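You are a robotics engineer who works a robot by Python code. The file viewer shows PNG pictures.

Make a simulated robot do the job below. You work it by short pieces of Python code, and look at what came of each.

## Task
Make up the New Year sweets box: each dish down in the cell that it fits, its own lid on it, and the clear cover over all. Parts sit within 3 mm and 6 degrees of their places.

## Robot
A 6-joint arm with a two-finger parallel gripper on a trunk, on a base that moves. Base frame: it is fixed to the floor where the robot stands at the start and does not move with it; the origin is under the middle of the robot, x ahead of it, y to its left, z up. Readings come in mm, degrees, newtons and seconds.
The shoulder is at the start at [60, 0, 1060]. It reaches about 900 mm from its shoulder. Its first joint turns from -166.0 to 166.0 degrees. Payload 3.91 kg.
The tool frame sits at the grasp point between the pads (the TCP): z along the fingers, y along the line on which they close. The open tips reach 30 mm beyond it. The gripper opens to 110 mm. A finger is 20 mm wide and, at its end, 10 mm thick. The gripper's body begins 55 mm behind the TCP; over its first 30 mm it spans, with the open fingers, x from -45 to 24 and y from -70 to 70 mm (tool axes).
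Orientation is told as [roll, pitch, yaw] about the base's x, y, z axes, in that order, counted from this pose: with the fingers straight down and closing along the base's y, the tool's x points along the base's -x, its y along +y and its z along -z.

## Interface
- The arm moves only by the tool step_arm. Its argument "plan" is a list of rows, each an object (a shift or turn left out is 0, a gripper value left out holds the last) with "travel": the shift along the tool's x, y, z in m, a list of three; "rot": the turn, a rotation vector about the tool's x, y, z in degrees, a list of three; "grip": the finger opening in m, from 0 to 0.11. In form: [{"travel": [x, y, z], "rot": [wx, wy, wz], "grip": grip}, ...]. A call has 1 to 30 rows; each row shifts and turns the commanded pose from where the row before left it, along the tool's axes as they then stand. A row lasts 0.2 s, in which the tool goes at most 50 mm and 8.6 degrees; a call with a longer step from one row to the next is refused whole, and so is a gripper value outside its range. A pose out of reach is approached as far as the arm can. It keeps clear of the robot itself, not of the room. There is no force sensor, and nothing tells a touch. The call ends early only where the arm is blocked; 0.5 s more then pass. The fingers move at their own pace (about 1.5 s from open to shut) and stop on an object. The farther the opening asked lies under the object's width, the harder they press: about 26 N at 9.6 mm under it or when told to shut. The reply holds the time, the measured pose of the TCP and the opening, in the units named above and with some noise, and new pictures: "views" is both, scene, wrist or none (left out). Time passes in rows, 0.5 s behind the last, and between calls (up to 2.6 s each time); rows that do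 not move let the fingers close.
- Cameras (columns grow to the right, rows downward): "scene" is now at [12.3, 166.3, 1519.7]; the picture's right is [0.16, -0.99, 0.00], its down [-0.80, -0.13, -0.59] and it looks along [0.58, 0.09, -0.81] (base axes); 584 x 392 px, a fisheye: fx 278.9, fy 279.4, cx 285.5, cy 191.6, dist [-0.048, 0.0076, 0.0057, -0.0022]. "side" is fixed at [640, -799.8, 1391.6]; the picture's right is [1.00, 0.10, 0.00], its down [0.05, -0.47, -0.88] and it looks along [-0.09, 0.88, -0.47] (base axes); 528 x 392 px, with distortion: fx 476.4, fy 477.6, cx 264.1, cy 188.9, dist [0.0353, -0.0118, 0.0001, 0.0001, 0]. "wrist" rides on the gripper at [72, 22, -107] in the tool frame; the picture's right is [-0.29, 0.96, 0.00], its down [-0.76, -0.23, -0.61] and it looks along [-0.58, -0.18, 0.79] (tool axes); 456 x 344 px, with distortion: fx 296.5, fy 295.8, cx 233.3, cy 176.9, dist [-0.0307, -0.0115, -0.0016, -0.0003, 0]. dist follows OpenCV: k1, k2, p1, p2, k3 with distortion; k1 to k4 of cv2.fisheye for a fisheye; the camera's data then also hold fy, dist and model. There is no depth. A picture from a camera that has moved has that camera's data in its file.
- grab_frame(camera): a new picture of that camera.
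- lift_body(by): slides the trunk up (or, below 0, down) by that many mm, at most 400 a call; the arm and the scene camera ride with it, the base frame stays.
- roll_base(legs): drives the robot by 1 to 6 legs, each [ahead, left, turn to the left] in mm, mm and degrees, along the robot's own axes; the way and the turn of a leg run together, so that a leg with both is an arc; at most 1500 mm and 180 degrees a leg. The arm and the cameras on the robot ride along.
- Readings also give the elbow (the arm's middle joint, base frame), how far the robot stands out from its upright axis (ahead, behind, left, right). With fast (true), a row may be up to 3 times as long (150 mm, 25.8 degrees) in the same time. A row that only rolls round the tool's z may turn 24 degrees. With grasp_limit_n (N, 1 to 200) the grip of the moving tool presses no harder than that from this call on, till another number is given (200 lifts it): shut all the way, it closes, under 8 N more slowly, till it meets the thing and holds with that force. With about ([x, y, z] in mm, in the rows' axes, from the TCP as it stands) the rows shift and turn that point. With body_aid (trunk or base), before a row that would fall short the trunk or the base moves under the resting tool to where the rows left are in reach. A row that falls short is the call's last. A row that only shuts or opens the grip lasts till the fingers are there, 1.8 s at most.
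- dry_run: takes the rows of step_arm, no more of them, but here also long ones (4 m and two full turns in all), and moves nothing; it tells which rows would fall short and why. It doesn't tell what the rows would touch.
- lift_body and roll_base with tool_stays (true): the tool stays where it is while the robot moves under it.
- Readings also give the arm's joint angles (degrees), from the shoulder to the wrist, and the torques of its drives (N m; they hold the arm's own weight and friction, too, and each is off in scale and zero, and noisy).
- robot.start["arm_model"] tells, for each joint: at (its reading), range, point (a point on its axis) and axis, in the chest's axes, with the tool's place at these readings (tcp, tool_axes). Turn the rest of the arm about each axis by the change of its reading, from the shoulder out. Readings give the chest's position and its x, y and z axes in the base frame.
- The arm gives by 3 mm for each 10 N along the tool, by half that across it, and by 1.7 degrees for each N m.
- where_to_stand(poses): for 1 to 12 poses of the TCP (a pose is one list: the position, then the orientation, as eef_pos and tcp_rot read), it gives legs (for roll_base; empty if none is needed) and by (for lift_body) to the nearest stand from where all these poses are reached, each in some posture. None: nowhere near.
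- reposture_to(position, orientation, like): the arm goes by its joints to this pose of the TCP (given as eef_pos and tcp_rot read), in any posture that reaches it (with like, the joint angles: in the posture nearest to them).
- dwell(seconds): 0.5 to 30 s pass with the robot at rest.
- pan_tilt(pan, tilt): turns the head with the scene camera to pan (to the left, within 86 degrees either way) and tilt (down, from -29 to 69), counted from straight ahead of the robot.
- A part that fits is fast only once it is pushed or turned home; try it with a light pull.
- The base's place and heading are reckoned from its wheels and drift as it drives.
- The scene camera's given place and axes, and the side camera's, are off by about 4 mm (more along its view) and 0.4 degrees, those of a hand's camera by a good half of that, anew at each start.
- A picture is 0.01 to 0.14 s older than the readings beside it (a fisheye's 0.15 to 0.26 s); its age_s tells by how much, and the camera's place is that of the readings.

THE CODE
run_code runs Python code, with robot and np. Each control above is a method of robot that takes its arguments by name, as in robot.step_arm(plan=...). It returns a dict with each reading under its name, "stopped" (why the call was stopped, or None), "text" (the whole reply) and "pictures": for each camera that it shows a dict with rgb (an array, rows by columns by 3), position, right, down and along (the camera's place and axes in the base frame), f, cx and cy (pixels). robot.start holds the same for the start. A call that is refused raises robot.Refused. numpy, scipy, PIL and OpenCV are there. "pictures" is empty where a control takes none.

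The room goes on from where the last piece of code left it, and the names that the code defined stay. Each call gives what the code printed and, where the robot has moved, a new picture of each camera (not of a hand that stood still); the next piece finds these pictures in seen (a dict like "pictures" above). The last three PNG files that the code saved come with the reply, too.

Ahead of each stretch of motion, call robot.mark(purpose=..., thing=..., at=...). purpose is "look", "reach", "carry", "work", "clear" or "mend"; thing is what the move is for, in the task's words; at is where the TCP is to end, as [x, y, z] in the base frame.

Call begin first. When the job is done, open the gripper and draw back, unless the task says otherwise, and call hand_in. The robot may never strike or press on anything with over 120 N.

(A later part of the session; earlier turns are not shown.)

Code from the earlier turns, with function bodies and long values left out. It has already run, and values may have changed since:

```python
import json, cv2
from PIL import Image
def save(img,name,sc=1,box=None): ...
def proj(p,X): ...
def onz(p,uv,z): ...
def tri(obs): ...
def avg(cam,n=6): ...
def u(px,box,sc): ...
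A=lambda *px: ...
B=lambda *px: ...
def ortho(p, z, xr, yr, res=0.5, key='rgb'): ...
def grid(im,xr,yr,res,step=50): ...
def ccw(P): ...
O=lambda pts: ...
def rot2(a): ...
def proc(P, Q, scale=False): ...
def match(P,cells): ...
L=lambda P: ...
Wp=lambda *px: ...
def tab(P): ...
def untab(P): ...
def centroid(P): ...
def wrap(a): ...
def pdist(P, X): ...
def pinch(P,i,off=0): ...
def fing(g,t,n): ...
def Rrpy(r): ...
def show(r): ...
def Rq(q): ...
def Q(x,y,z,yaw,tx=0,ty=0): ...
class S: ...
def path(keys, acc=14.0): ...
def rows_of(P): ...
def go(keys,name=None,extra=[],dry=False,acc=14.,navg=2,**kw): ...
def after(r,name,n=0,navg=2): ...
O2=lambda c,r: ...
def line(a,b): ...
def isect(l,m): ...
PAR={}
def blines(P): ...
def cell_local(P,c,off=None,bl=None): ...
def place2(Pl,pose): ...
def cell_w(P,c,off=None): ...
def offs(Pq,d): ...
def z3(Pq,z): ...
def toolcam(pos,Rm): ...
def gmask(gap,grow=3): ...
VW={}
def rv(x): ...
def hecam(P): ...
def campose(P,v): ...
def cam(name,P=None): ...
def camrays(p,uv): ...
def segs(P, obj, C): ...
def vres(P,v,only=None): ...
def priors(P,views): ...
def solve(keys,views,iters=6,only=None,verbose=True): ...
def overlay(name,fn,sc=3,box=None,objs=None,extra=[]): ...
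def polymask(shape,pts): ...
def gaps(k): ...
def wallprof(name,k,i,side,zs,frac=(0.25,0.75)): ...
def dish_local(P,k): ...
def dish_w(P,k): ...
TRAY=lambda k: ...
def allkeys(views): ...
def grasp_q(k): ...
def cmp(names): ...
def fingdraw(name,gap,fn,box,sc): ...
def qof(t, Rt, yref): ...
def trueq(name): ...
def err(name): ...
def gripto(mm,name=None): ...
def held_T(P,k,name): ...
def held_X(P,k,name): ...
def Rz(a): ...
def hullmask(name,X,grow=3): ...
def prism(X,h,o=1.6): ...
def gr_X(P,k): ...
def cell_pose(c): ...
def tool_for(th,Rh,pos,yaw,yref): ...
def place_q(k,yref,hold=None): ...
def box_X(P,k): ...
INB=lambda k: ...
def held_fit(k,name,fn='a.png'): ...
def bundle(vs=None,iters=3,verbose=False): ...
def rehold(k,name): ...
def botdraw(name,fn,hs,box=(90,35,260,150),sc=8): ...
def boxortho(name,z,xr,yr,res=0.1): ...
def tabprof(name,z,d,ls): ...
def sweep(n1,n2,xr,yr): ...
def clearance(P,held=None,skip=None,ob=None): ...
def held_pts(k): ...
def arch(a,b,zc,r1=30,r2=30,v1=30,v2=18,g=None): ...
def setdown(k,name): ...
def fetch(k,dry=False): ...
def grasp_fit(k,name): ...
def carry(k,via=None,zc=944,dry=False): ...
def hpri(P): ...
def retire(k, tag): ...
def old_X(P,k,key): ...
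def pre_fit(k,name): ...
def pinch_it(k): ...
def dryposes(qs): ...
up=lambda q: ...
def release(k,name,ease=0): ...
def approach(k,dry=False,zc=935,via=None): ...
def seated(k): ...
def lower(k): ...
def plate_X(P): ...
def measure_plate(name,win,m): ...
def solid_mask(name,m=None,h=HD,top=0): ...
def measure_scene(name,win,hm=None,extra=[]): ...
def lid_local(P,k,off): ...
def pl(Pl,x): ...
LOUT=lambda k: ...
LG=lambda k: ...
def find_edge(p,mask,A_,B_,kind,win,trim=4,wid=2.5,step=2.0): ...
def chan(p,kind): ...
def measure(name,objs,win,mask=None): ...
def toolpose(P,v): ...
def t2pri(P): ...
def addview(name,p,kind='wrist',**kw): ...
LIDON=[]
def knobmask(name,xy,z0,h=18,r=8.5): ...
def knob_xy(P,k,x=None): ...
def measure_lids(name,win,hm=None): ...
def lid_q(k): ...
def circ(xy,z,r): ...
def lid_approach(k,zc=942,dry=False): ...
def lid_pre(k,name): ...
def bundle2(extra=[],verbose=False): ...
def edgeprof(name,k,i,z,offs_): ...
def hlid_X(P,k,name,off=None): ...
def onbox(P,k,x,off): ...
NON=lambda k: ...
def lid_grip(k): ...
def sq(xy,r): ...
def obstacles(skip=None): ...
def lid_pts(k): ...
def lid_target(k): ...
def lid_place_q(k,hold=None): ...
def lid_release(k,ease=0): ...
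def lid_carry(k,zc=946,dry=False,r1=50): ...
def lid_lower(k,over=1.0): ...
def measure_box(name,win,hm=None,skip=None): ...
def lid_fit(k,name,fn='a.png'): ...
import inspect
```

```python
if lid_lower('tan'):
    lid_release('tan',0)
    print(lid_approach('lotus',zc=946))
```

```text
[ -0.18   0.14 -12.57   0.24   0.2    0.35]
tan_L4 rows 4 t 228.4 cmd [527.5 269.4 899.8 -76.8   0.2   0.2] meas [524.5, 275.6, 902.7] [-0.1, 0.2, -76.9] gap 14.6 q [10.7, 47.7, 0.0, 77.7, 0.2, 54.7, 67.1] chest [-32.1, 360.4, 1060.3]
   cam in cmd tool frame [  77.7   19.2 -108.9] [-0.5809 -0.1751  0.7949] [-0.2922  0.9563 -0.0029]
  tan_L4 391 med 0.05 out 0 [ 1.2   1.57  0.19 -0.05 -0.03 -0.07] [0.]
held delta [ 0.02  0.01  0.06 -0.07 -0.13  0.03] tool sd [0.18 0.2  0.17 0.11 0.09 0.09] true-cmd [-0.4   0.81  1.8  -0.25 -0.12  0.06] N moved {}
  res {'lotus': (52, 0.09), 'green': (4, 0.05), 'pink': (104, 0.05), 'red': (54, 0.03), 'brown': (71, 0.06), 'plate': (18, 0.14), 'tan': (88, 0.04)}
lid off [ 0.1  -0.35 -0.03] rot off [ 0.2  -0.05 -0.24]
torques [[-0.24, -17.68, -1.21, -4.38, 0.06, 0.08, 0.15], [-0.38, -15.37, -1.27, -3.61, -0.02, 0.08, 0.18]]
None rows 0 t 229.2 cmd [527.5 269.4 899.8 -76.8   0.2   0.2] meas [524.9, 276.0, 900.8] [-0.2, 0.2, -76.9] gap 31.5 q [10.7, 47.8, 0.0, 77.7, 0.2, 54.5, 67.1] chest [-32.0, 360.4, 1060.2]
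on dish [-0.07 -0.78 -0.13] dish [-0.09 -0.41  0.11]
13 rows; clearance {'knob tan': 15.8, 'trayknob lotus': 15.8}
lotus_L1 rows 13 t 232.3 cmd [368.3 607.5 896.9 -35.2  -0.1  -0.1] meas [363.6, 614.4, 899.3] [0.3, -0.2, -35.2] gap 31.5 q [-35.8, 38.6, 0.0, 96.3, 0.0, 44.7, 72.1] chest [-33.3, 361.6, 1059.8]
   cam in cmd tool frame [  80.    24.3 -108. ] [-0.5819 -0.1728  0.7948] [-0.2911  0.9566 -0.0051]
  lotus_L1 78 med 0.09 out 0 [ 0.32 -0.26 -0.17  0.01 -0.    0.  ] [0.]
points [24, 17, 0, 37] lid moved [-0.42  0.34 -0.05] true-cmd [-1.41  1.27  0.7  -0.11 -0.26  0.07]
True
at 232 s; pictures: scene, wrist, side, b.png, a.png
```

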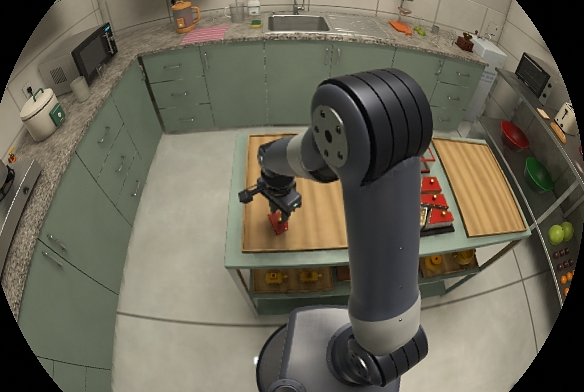

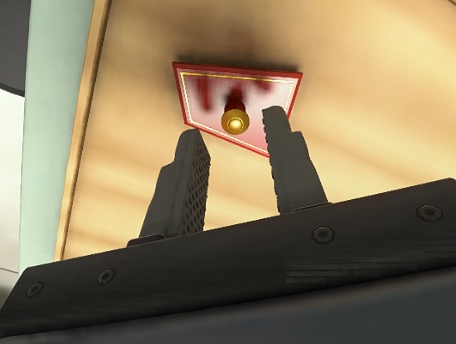

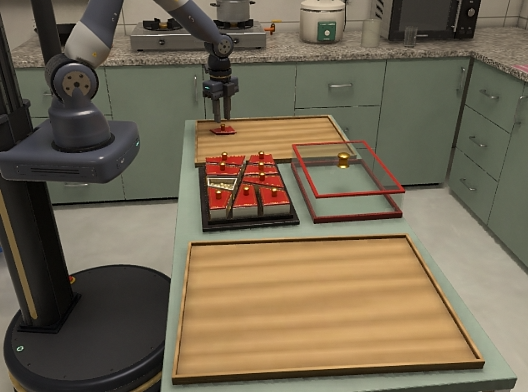

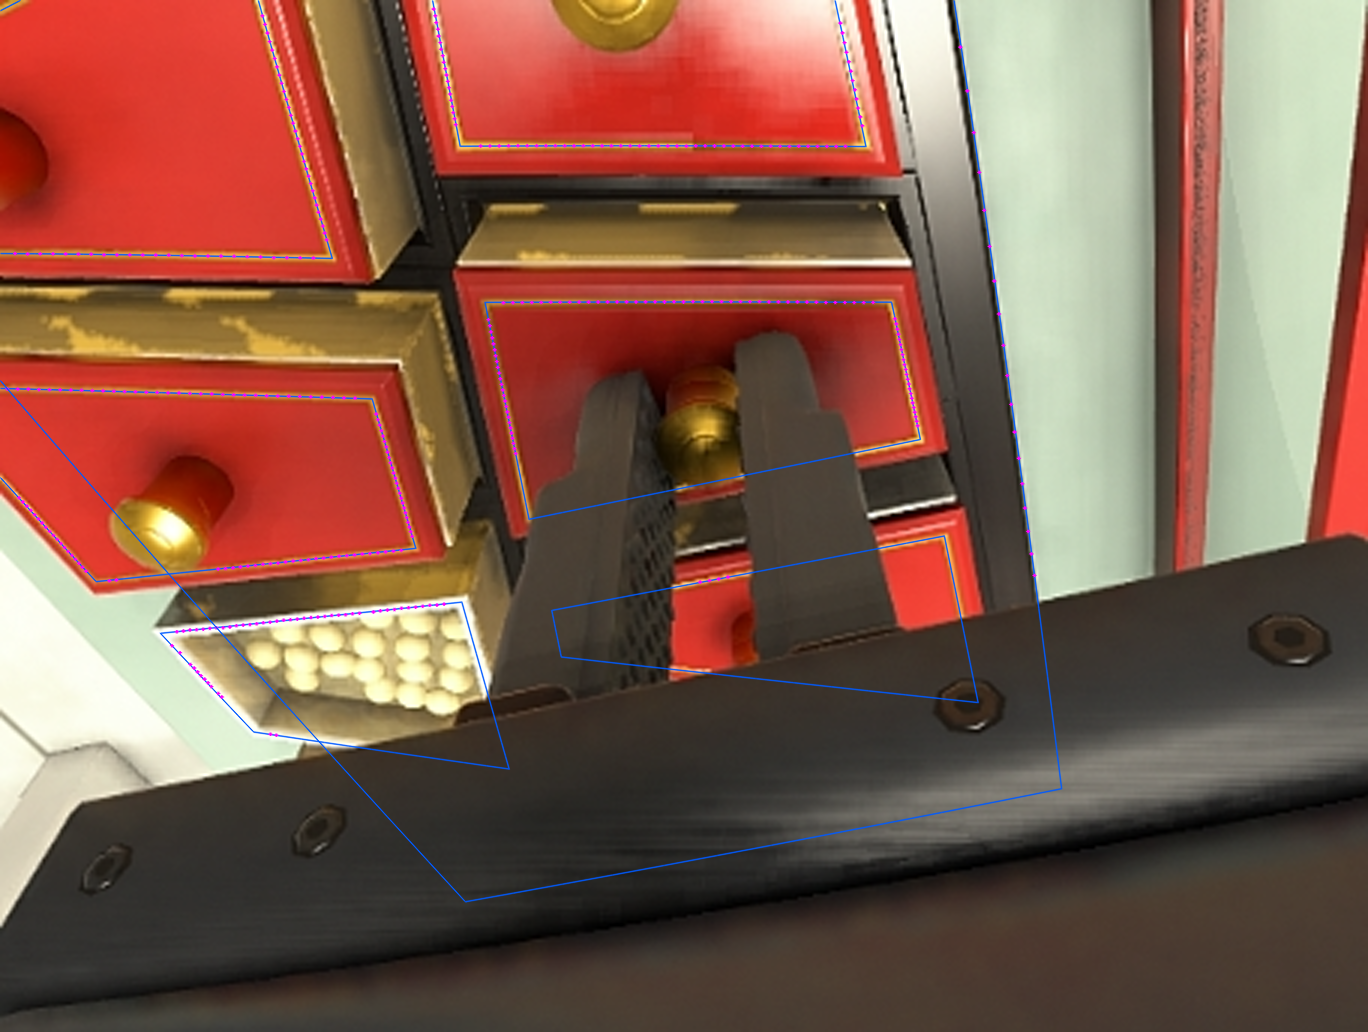

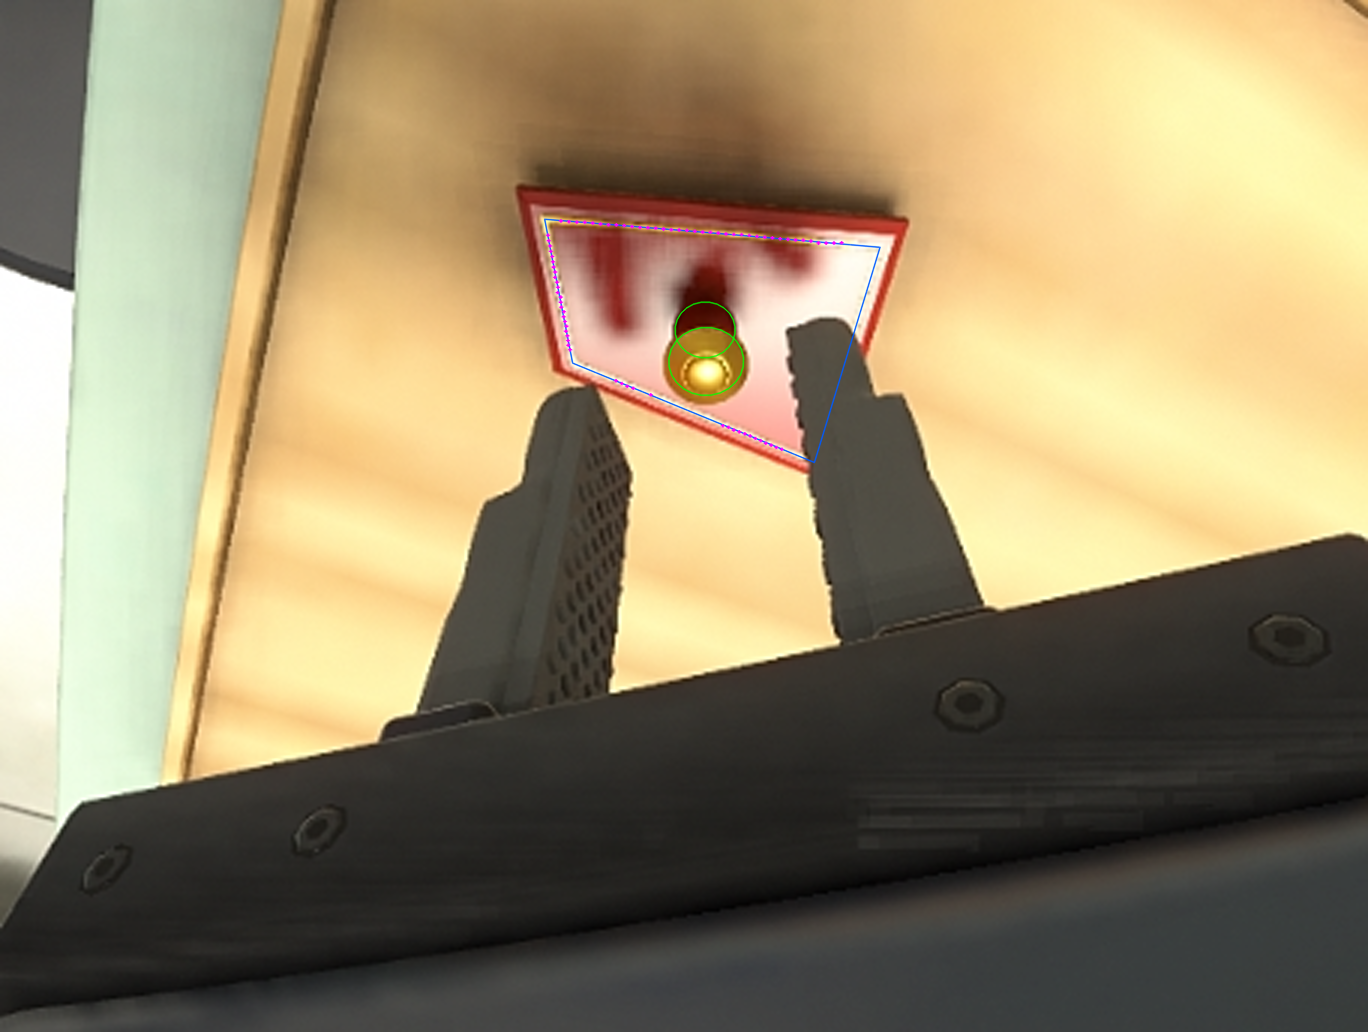

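```python
if lid_grip('lotus'):
    lid_carry('lotus',zc=950,r1=45)
```

```text
lotus_L2 rows 6 t 234.0 cmd [368.7 607.6 869.6 -35.    0.1  -0.1] meas [365.2, 614.9, 870.5] [-0.2, 0.2, -34.8] gap 14.3 q [-35.7, 42.5, 0.0, 96.0, 0.2, 41.7, 71.2] chest [-33.2, 361.6, 1059.8]
   cam in cmd tool frame [  79.2   24.9 -108.3] [-0.5765 -0.1763  0.7979] [-0.2867  0.9581  0.0044]
  lotus_L2 74 med 0.06 out 0 [ 0.14 -0.03  0.04  0.   -0.01 -0.  ] [0.]
lid moved [-0.62  0.13  0.14] true-cmd [-1.48  1.56  0.78  0.15  0.19  0.51] knob foot in tool [-0.3 -0.1 35.5] points [26, 0, 8, 40] [-0.39, -15.02, -1.32, -3.09, 0.07, 0.08, 0.17]
15 rows; clearance {'knob red': 17.8, 'pink': 15.3, 'knob pink': 17.8, 'lotus': 4.9, 'green': 12.7, 'lgreen': 13.4, 'yellow': 12.0}
lotus_L3 rows 15 t 237.5 cmd [439.1 195.  914.3 -64.    0.2   0.3] meas [437.3, 200.9, 916.3] [-0.2, 0.4, -63.9] gap 14.3 q [22.4, 38.8, 0.0, 91.4, 0.2, 50.2, 42.5] chest [-32.8, 359.9, 1059.5]
   cam in cmd tool frame [  77.7   21.3 -108.7] [-0.58   -0.1757  0.7955] [-0.2905  0.9569 -0.0004]
  lotus_L3 334 med 0.06 out 0 [ 0.24  0.84  0.7   0.01 -0.01 -0.07] [0.]
held delta [ 0.05  0.   -0.06  0.   -0.01  0.05] tool sd [0.23 0.14 0.28 0.14 0.12 0.09] true-cmd [-0.96  0.34  2.04 -0.15 -0.    0.21] N moved {'orange': [-0.2, 0.2, 0.1], 'green': [-0.3, -0.2, -0.0], 'pink': [-0.5, 0.0, -0.0], 'tan': [-0.2, -0.2, -0.0]}
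  res {'lotus': (74, 0.04), 'yellow': (7, 0.09), 'lgreen': (35, 0.05), 'orange': (15, 0.04), 'green': (73, 0.06), 'pink': (48, 0.06), 'tan': (30, 0.11), 'plate': (13, 0.06)}
lid off [-0.25 -1.05 13.9 ] rot off [ 0.13 -0.05 -0.4 ]
at 237 s; pictures: scene, wrist, side, b.png, a.png
```

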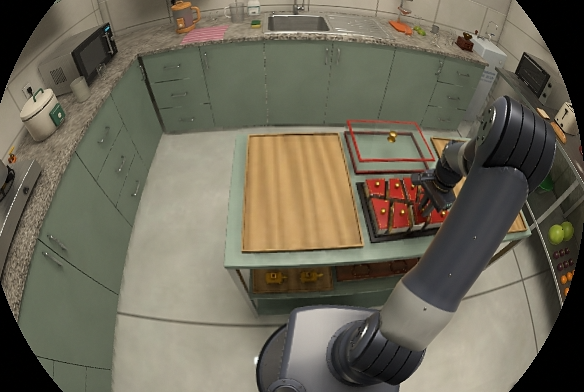

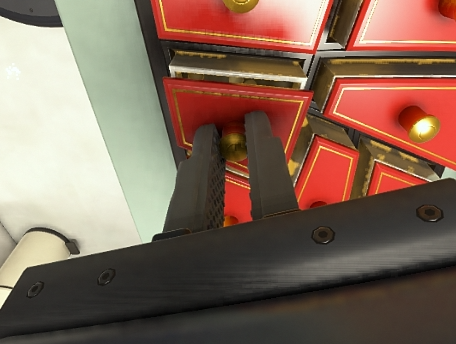

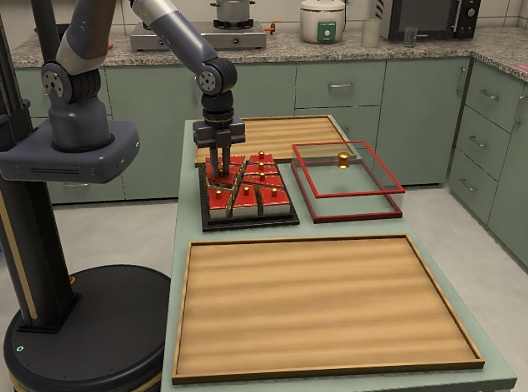

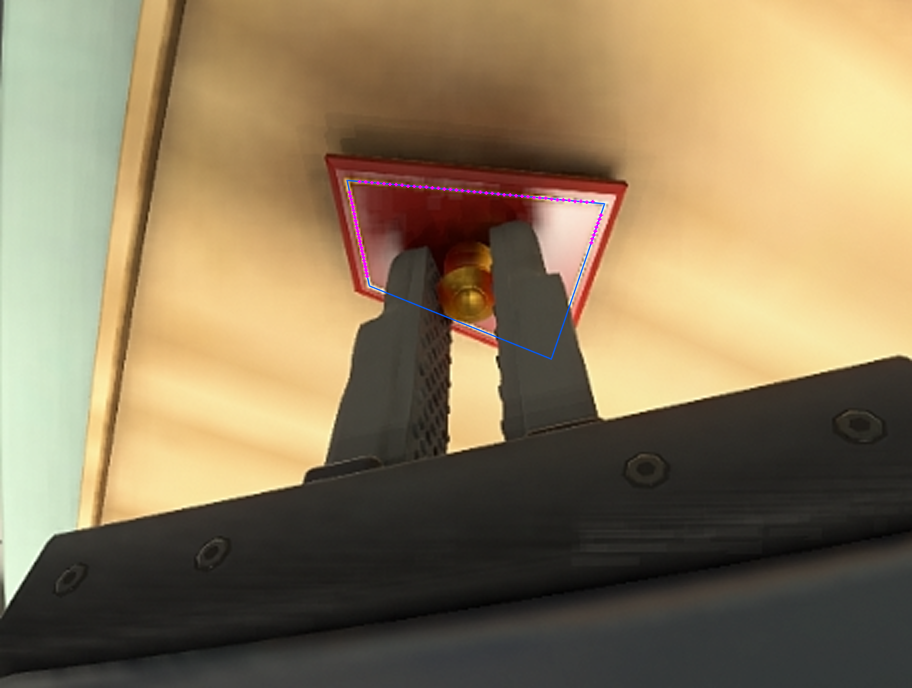

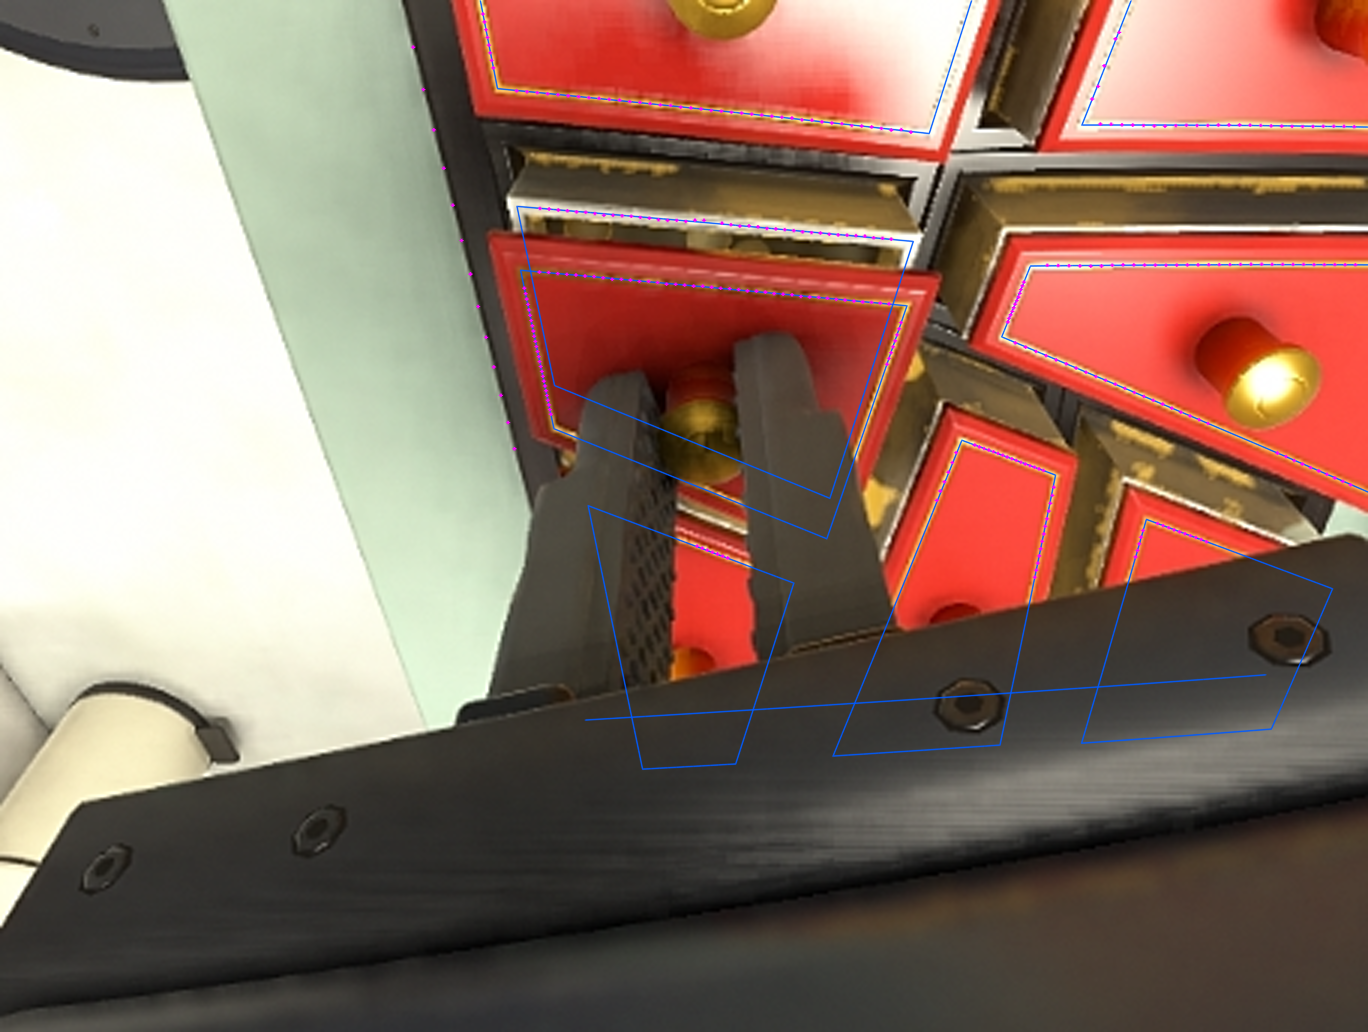

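```python
if lid_lower('lotus'):
    lid_release('lotus',0)
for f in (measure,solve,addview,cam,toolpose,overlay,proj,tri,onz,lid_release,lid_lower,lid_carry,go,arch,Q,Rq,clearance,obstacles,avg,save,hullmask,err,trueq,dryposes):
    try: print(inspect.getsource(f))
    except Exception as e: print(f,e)
```

```text
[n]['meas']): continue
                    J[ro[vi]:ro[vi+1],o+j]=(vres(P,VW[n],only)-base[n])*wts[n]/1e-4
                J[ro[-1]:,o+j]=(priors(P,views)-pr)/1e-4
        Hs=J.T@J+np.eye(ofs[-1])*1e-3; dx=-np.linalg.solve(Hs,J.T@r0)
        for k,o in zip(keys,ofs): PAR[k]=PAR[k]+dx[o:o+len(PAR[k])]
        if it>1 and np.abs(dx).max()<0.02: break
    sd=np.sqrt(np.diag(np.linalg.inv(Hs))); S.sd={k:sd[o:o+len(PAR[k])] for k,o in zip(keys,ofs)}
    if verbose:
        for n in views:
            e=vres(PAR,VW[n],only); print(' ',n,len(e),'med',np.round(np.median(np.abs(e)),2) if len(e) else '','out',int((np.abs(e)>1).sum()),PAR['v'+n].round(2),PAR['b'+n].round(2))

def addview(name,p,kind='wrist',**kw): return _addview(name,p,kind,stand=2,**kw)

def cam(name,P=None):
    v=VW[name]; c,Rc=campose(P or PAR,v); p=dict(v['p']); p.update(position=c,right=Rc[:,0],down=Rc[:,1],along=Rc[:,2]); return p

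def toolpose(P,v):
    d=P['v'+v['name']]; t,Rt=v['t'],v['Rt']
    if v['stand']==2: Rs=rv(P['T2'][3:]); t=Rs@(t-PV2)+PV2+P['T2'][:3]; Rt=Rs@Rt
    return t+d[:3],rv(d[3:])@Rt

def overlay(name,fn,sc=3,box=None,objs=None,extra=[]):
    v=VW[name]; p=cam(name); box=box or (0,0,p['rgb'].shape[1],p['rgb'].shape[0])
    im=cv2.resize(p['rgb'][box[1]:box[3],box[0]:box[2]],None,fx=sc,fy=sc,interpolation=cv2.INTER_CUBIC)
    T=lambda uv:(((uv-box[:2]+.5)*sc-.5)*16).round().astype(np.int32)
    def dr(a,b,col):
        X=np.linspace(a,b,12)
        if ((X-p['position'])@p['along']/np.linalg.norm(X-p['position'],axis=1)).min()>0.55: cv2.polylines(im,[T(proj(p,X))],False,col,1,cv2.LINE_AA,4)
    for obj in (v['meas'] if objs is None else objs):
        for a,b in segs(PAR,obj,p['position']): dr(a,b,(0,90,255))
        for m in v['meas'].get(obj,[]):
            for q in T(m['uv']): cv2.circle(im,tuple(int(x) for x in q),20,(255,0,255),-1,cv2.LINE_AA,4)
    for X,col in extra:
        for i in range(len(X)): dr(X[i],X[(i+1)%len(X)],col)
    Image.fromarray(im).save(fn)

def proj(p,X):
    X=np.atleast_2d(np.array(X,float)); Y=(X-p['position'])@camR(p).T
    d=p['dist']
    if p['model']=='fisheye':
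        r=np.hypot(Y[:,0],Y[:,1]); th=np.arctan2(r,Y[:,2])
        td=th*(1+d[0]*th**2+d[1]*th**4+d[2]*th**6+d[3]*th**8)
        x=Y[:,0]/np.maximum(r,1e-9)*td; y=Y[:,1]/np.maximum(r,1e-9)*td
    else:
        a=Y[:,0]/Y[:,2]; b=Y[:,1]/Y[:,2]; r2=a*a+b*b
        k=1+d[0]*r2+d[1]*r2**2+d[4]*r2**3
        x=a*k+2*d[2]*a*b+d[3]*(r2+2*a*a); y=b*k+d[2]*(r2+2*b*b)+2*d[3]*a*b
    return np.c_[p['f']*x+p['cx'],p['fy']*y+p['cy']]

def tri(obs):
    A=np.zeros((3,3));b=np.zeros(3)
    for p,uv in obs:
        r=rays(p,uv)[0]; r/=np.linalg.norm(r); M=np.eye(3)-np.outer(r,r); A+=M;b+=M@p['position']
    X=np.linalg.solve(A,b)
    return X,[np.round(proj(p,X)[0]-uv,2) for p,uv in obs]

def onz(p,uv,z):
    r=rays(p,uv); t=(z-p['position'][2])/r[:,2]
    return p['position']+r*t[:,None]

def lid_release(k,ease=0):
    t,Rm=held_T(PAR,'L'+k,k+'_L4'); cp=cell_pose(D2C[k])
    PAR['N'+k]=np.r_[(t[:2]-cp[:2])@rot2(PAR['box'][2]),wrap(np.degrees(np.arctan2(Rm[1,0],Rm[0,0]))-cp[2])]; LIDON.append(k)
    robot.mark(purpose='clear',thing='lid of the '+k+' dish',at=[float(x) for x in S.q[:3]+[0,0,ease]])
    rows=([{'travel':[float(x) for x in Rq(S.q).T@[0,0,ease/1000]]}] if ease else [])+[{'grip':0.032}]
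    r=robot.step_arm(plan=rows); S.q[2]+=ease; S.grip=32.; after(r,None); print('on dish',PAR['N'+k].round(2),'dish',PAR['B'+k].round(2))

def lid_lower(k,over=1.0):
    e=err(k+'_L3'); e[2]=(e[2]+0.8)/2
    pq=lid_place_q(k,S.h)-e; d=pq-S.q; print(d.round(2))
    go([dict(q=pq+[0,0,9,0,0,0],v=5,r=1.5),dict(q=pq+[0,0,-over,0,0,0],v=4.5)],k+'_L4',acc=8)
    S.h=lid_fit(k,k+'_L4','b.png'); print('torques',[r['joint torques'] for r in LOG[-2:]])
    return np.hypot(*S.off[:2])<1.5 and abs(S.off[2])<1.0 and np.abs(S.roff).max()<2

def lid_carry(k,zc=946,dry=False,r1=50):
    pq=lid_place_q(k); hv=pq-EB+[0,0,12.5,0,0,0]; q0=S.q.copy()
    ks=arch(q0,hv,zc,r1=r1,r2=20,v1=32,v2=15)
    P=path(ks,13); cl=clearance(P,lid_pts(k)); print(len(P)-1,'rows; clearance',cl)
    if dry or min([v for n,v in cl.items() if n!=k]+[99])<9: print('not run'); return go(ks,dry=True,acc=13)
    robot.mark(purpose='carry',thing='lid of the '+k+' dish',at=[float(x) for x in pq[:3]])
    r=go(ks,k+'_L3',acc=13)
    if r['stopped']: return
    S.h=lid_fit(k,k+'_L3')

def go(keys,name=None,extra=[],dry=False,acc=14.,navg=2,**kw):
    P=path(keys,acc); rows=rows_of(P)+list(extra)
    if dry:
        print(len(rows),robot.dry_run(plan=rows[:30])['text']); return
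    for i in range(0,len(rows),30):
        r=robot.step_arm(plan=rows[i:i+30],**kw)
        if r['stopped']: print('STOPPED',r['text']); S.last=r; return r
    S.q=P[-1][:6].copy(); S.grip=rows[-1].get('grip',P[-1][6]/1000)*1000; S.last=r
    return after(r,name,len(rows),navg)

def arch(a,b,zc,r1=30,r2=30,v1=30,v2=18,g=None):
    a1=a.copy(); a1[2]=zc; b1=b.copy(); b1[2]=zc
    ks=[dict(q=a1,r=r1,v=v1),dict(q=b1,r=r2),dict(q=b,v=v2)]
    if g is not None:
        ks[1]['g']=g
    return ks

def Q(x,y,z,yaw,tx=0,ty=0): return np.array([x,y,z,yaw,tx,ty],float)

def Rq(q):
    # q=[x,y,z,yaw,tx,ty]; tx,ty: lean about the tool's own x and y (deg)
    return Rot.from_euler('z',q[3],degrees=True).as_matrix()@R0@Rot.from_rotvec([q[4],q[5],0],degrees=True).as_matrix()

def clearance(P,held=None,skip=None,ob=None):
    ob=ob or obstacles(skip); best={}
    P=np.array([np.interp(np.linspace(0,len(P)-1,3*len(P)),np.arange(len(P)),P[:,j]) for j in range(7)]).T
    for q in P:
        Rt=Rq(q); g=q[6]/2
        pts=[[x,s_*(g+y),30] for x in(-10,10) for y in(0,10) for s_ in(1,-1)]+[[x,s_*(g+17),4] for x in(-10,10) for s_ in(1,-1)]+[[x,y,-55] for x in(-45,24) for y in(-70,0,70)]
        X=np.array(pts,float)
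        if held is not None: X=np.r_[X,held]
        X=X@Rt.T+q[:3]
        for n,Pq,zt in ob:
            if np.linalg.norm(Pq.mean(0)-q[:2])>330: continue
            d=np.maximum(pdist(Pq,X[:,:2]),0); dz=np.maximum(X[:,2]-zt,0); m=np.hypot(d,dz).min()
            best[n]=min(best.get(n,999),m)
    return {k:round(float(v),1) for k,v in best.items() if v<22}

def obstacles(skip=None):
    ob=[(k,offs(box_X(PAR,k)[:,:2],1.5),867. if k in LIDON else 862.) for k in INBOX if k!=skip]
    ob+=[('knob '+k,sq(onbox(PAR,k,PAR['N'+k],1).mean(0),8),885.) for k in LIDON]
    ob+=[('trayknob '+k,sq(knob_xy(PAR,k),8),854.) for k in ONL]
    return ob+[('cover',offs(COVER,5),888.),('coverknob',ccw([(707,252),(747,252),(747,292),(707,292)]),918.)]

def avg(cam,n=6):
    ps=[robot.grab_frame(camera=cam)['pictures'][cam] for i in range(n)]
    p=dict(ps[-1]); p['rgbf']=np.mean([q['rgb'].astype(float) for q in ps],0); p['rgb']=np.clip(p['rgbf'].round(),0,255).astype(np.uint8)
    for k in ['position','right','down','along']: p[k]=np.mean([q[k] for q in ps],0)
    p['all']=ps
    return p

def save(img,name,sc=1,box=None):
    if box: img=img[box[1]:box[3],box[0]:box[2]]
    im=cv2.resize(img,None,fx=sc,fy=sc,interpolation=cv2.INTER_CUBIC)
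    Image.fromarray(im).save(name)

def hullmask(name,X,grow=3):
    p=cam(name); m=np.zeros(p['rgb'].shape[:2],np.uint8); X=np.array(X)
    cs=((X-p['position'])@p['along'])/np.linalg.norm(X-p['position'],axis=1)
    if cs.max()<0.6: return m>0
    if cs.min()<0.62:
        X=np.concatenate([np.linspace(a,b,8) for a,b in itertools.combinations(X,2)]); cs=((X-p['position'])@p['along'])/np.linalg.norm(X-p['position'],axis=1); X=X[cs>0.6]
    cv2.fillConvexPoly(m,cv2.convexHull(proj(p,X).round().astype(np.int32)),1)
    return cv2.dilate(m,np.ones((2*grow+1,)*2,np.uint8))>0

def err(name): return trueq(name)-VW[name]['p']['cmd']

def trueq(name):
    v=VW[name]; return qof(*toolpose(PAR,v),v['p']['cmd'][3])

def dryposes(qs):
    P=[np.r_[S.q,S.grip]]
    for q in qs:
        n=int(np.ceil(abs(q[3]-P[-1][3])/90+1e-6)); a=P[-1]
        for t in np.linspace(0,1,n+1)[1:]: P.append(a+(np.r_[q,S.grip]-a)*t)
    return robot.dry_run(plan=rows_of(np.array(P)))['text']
at 239 s; pictures: scene, wrist, side, b.png
```

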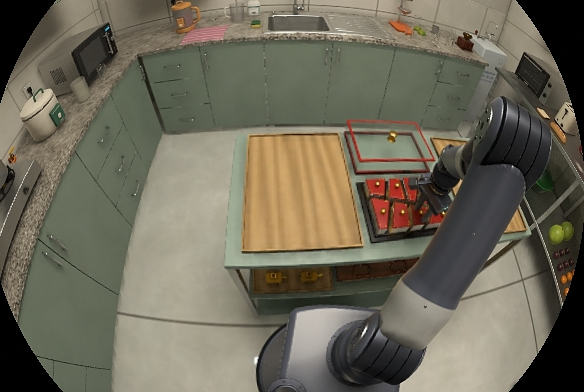

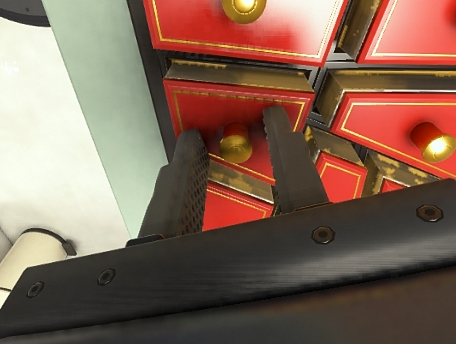

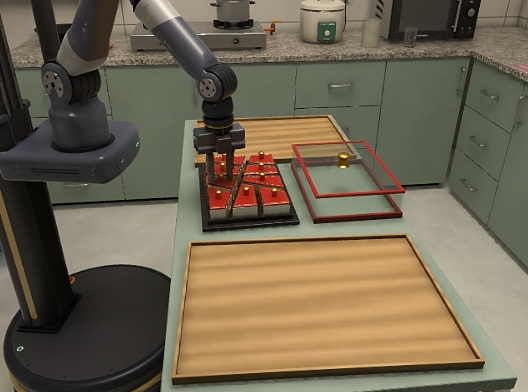

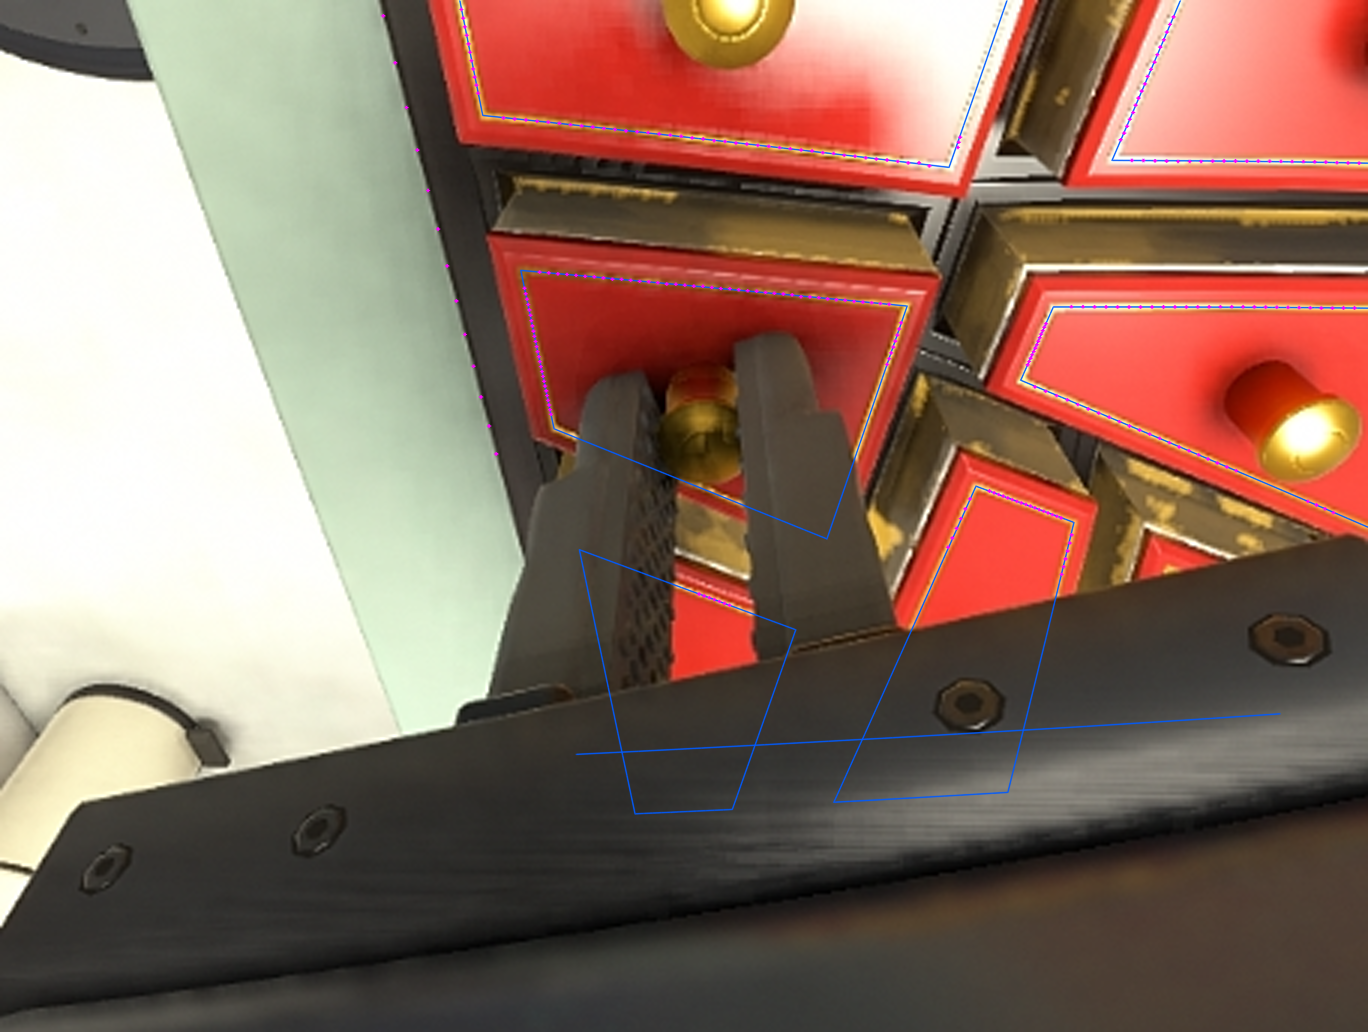

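```python
bundle2()
for k in LIDON: print(k,'lid',PAR['N'+k].round(2),'dish',PAR['B'+k].round(2))
ps=avg('side',8); pc=avg('scene',8)
save(ps['rgb'],'a.png',6,(195,130,415,240)); save(pc['rgb'],'b.png',8,(335,110,455,250))
```

```text
{'lid': array([  0.91, 830.87,   5.5 , 834.56]), 'T2': array([ 2.72, -5.67, -0.02,  0.  , -0.01, -0.18]), 'hd': array([33.33]), 'zon': array([867.])} {'tan': [-0.1, -0.3, 0.1], 'green': [-0.1, -0.4, -0.0], 'lotus': [0.3, -0.2, -0.2], 'brown': [0.5, -0.1, -0.3], 'pink': [0.5, -0.2, 0.1], 'orange': [-0.5, -0.6, 0.3], 'lgreen': [0.5, 0.0, -0.0], 'yellow': [0.5, 0.2, 0.1], 'red': [0.6, 0.4, -0.2]} {'yellow': [-0.3, -0.7, -0.2], 'lgreen': [1.3, 0.2, 0.0], 'orange': [-0.4, -1.2, 0.1], 'green': [0.5, -0.9, -0.0], 'pink': [-0.3, -0.5, -0.7], 'red': [0.7, 0.9, -0.2], 'brown': [1.1, -0.1, -0.2], 'tan': [-0.2, -0.7, 0.0], 'lotus': [0.0, 0.0, -0.1]}
yellow lid [-0.29 -0.68 -0.15] dish [0.53 0.22 0.11]
lgreen lid [1.28 0.24 0.02] dish [ 0.51  0.01 -0.02]
orange lid [-0.36 -1.18  0.11] dish [-0.53 -0.56  0.27]
green lid [ 0.52 -0.91 -0.04] dish [-0.08 -0.35 -0.01]
pink lid [-0.35 -0.45 -0.67] dish [ 0.5  -0.21  0.07]
red lid [ 0.72  0.9  -0.22] dish [ 0.56  0.42 -0.22]
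brown lid [ 1.05 -0.12 -0.23] dish [ 0.52 -0.08 -0.33]
tan lid [-0.17 -0.75  0.04] dish [-0.07 -0.32  0.09]
lotus lid [ 0.01  0.01 -0.07] dish [ 0.31 -0.18 -0.17]
at 239 s; pictures: a.png, b.png
```

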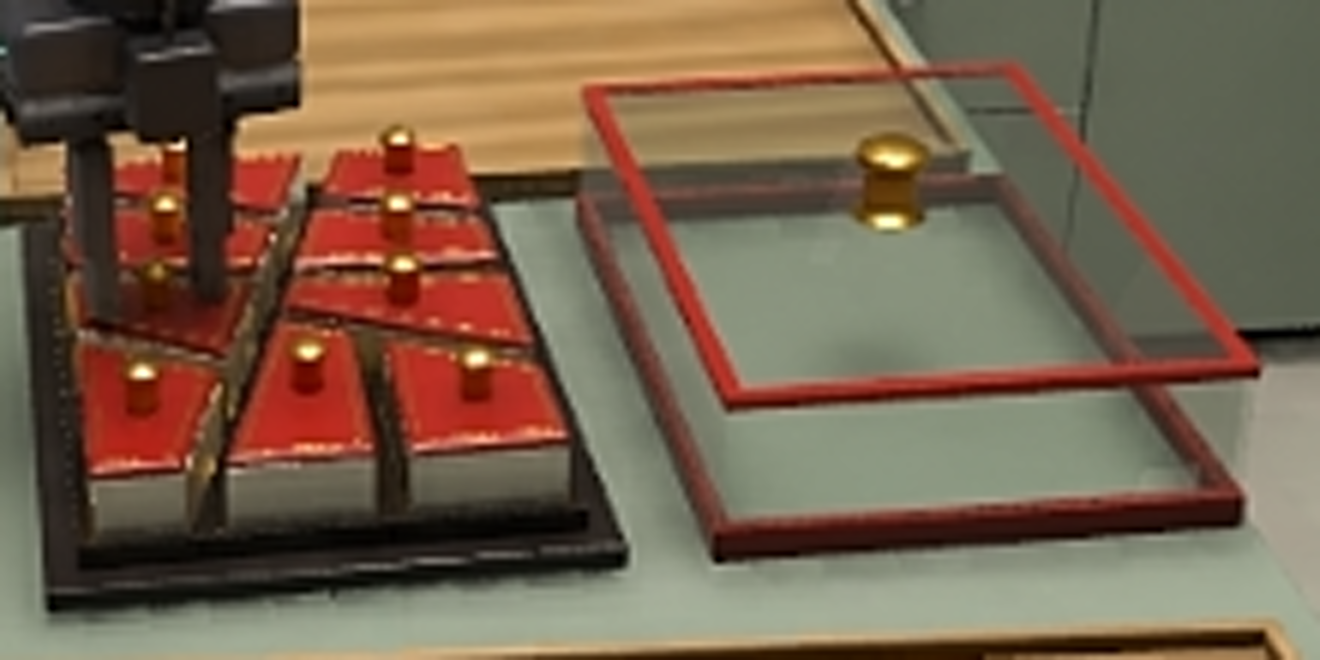

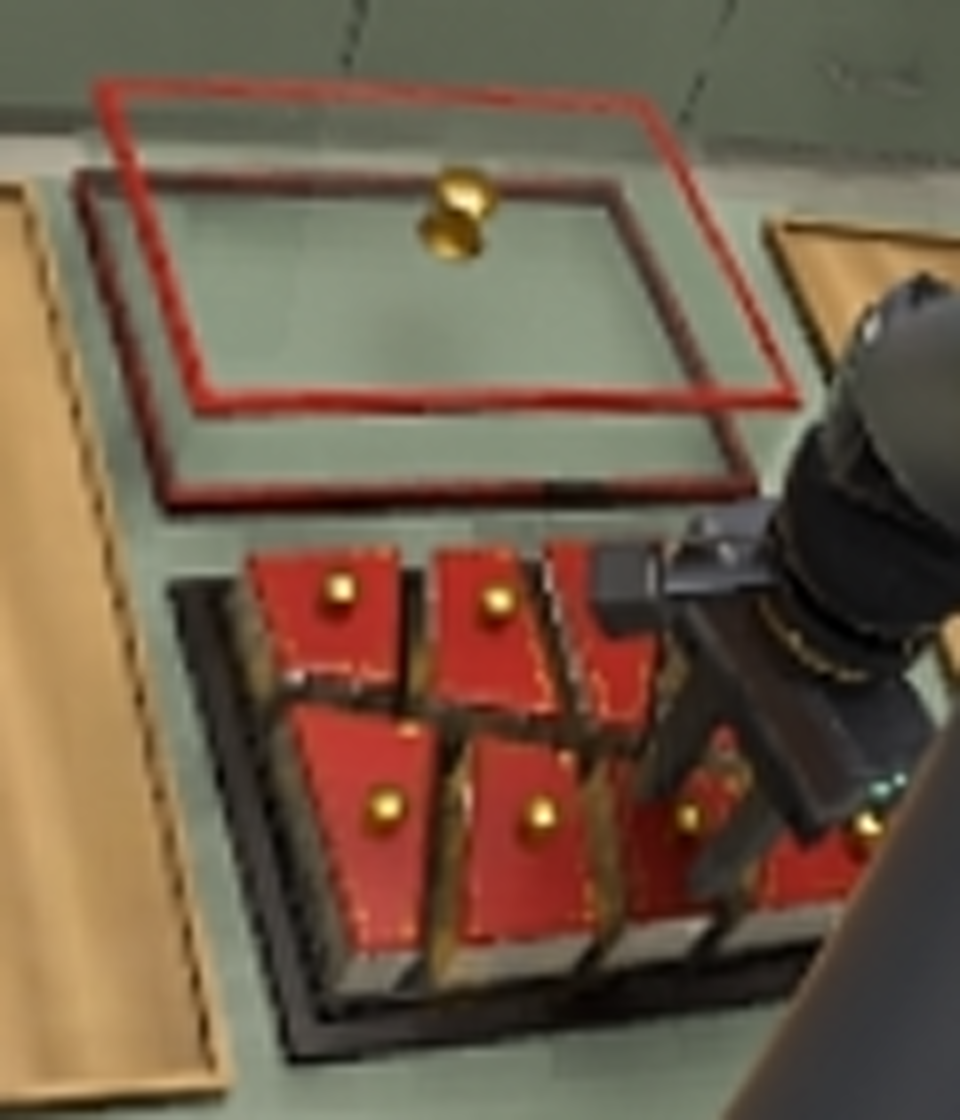

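```python
PAR['C']=np.array([727.5,272,12.7]); PAR['cb']=np.array([103.,148.,830.,6.]); PAR['ct']=np.array([101.,146.,885.,7.,3.])
def crect(P,a,b,z,pose=None):
    c=P['C'] if pose is None else pose
    L=np.array([[-a,-b],[a,-b],[a,b],[-a,b]]); th=np.radians(c[2]); Rm=np.array([[np.cos(th),-np.sin(th)],[np.sin(th),np.cos(th)]])
    return np.c_[L@Rm.T+c[:2],np.full(4,z)]
def cov_extra():
    a,b,z,w=PAR['cb']; a2,b2,z2,w2,h2=PAR['ct']
    return [(crect(PAR,a,b,820),(0,0,255)),(crect(PAR,a,b,z),(0,255,255)),(crect(PAR,a-w,b-w,z),(255,0,255)),(crect(PAR,a2,b2,z2),(0,255,0)),(crect(PAR,a2-w2,b2-w2,z2),(255,255,0)),(crect(PAR,a2,b2,z2-h2),(0,0,255))]
cand=[]
for n,v in VW.items():
    if v['kind']!='wrist': continue
    p=cam(n); X=np.concatenate([np.linspace(a,b,30) for Rr in (crect(PAR,103,148,830),crect(PAR,101,146,885)) for a,b in zip(Rr,np.roll(Rr,-1,0))])
    d=X-p['position']; ok=(d@p['along'])/np.linalg.norm(d,axis=1)>0.65; uv=proj(p,X[ok]).round().astype(int) if ok.any() else np.zeros((0,2),int)
    ins=(uv[:,0]>=0)&(uv[:,0]<456)&(uv[:,1]>=0)&(uv[:,1]<344); uv=uv[ins]; c=int((~v['mask'][uv[:,1],uv[:,0]]).sum())
    if c>8: cand.append((n,c))
print(cand)
names=[n for n,c in sorted(cand,key=lambda x:-x[1])][:12]
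tiles=[]
for n in names:
    im=VW[n]['p']['rgb'].copy(); cv2.putText(im,n,(5,335),0,0.7,(255,255,255),2); tiles.append(im)
while len(tiles)<12: tiles.append(tiles[0]*0)
save(np.vstack([np.hstack(tiles[i:i+3]) for i in range(0,12,3)]),'a.png')
```

```text
[('tan_d', 11), ('tan_e', 14), ('tan_f', 10), ('green_e', 12), ('brown_e', 12), ('orange_e', 26), ('orange_f', 19), ('lgreen_e', 12), ('orange_L1', 44), ('orange_L2', 38), ('orange_L3', 32), ('orange_L4', 32), ('green_L3', 16), ('green_L4', 15), ('red_L3', 11), ('brown_L3', 27), ('brown_L4', 23), ('tan_L3', 23), ('tan_L4', 19)]
at 239 s; pictures: a.png
```

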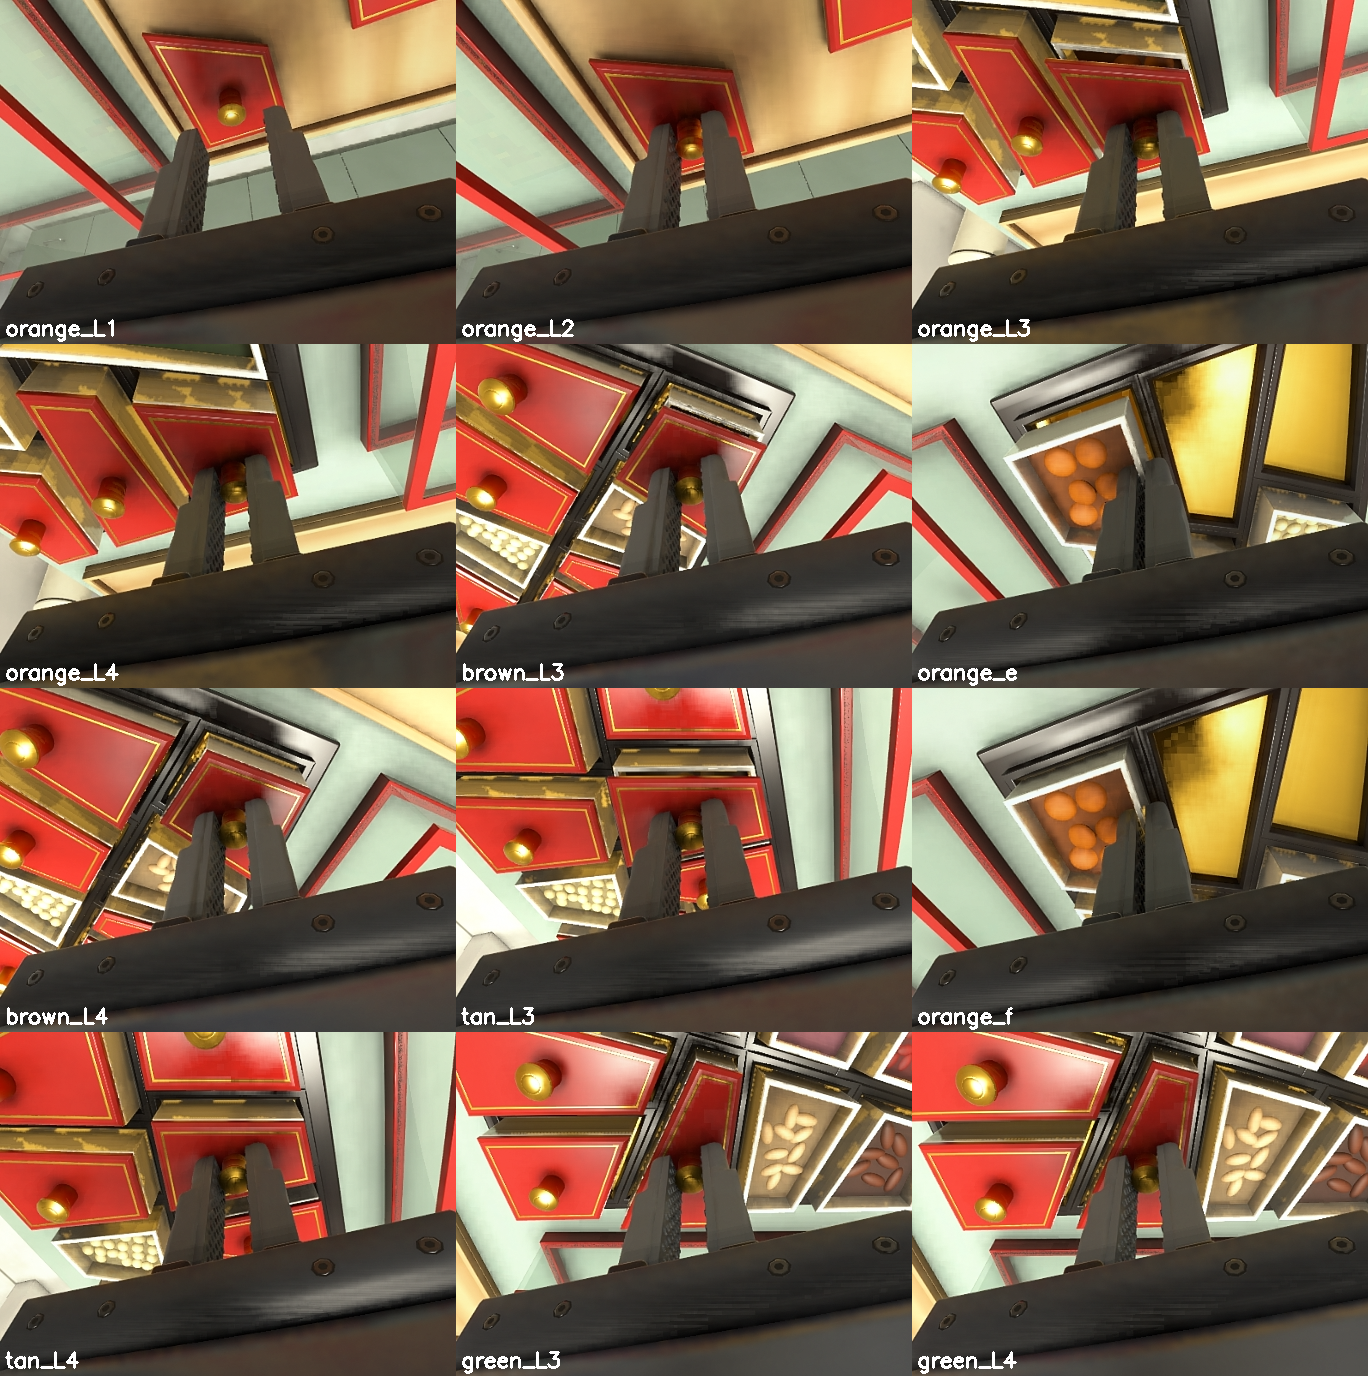

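```python
from scipy.ndimage import map_coordinates
from scipy.optimize import least_squares
p=cam('brown_L3'); U=lambda x,y:np.array([[(x+.5)/3-.5,(y+.5)/3-.5]])
print('bottom outer foot',onz(p,U(1139,237),820).round(1),'inner foot',onz(p,U(1165,298),820).round(1))
print('top outer',tri([(p,U(1163,262)[0]),(cam('brown_L4'),U(1171,279)[0])]))
for z in(828,830,832): print(z,onz(p,U(1163,262),z).round(1))
for z in(880,885,890): print(z,onz(p,U(1283,376),z).round(1),onz(p,U(1297,386),z).round(1),onz(p,U(1299,440),z).round(1))
ims=[]
for n,box in (('orange_e',(0,50,130,180)),('orange_L3',(326,40,456,170)),('brown_L3',(326,60,456,190)),('orange_L2',(0,130,130,260))):
    overlay(n,'t.png',5,box,objs=[],extra=cov_extra()); ims.append(np.array(Image.open('t.png')))
save(np.vstack([np.hstack(ims[:2]),np.hstack(ims[2:])]),'a.png')
overlay('side2','b.png',8,(280,130,415,235),objs=[],extra=cov_extra())
```

```text
bottom outer foot [[594.7 395.6 820. ]] inner foot [[611.5 389.7 820. ]]
top outer (array([611.29496994, 395.26750163, 808.62955029]), [array([ 0.32, -0.39]), array([-0.34,  0.41])])
828 [[598.7 395.1 828. ]]
830 [[597.4 395.1 830. ]]
832 [[596.1 395.1 832. ]]
880 [[598.9 394.5 880. ]] [[602.7 394.8 880. ]] [[613.1 388.5 880. ]]
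885 [[594.4 394.6 885. ]] [[598.1 394.9 885. ]] [[608.1 388.8 885. ]]
890 [[589.9 394.7 890. ]] [[593.4 394.9 890. ]] [[603. 389. 890.]]
at 239 s; pictures: t.png, a.png, b.png
```

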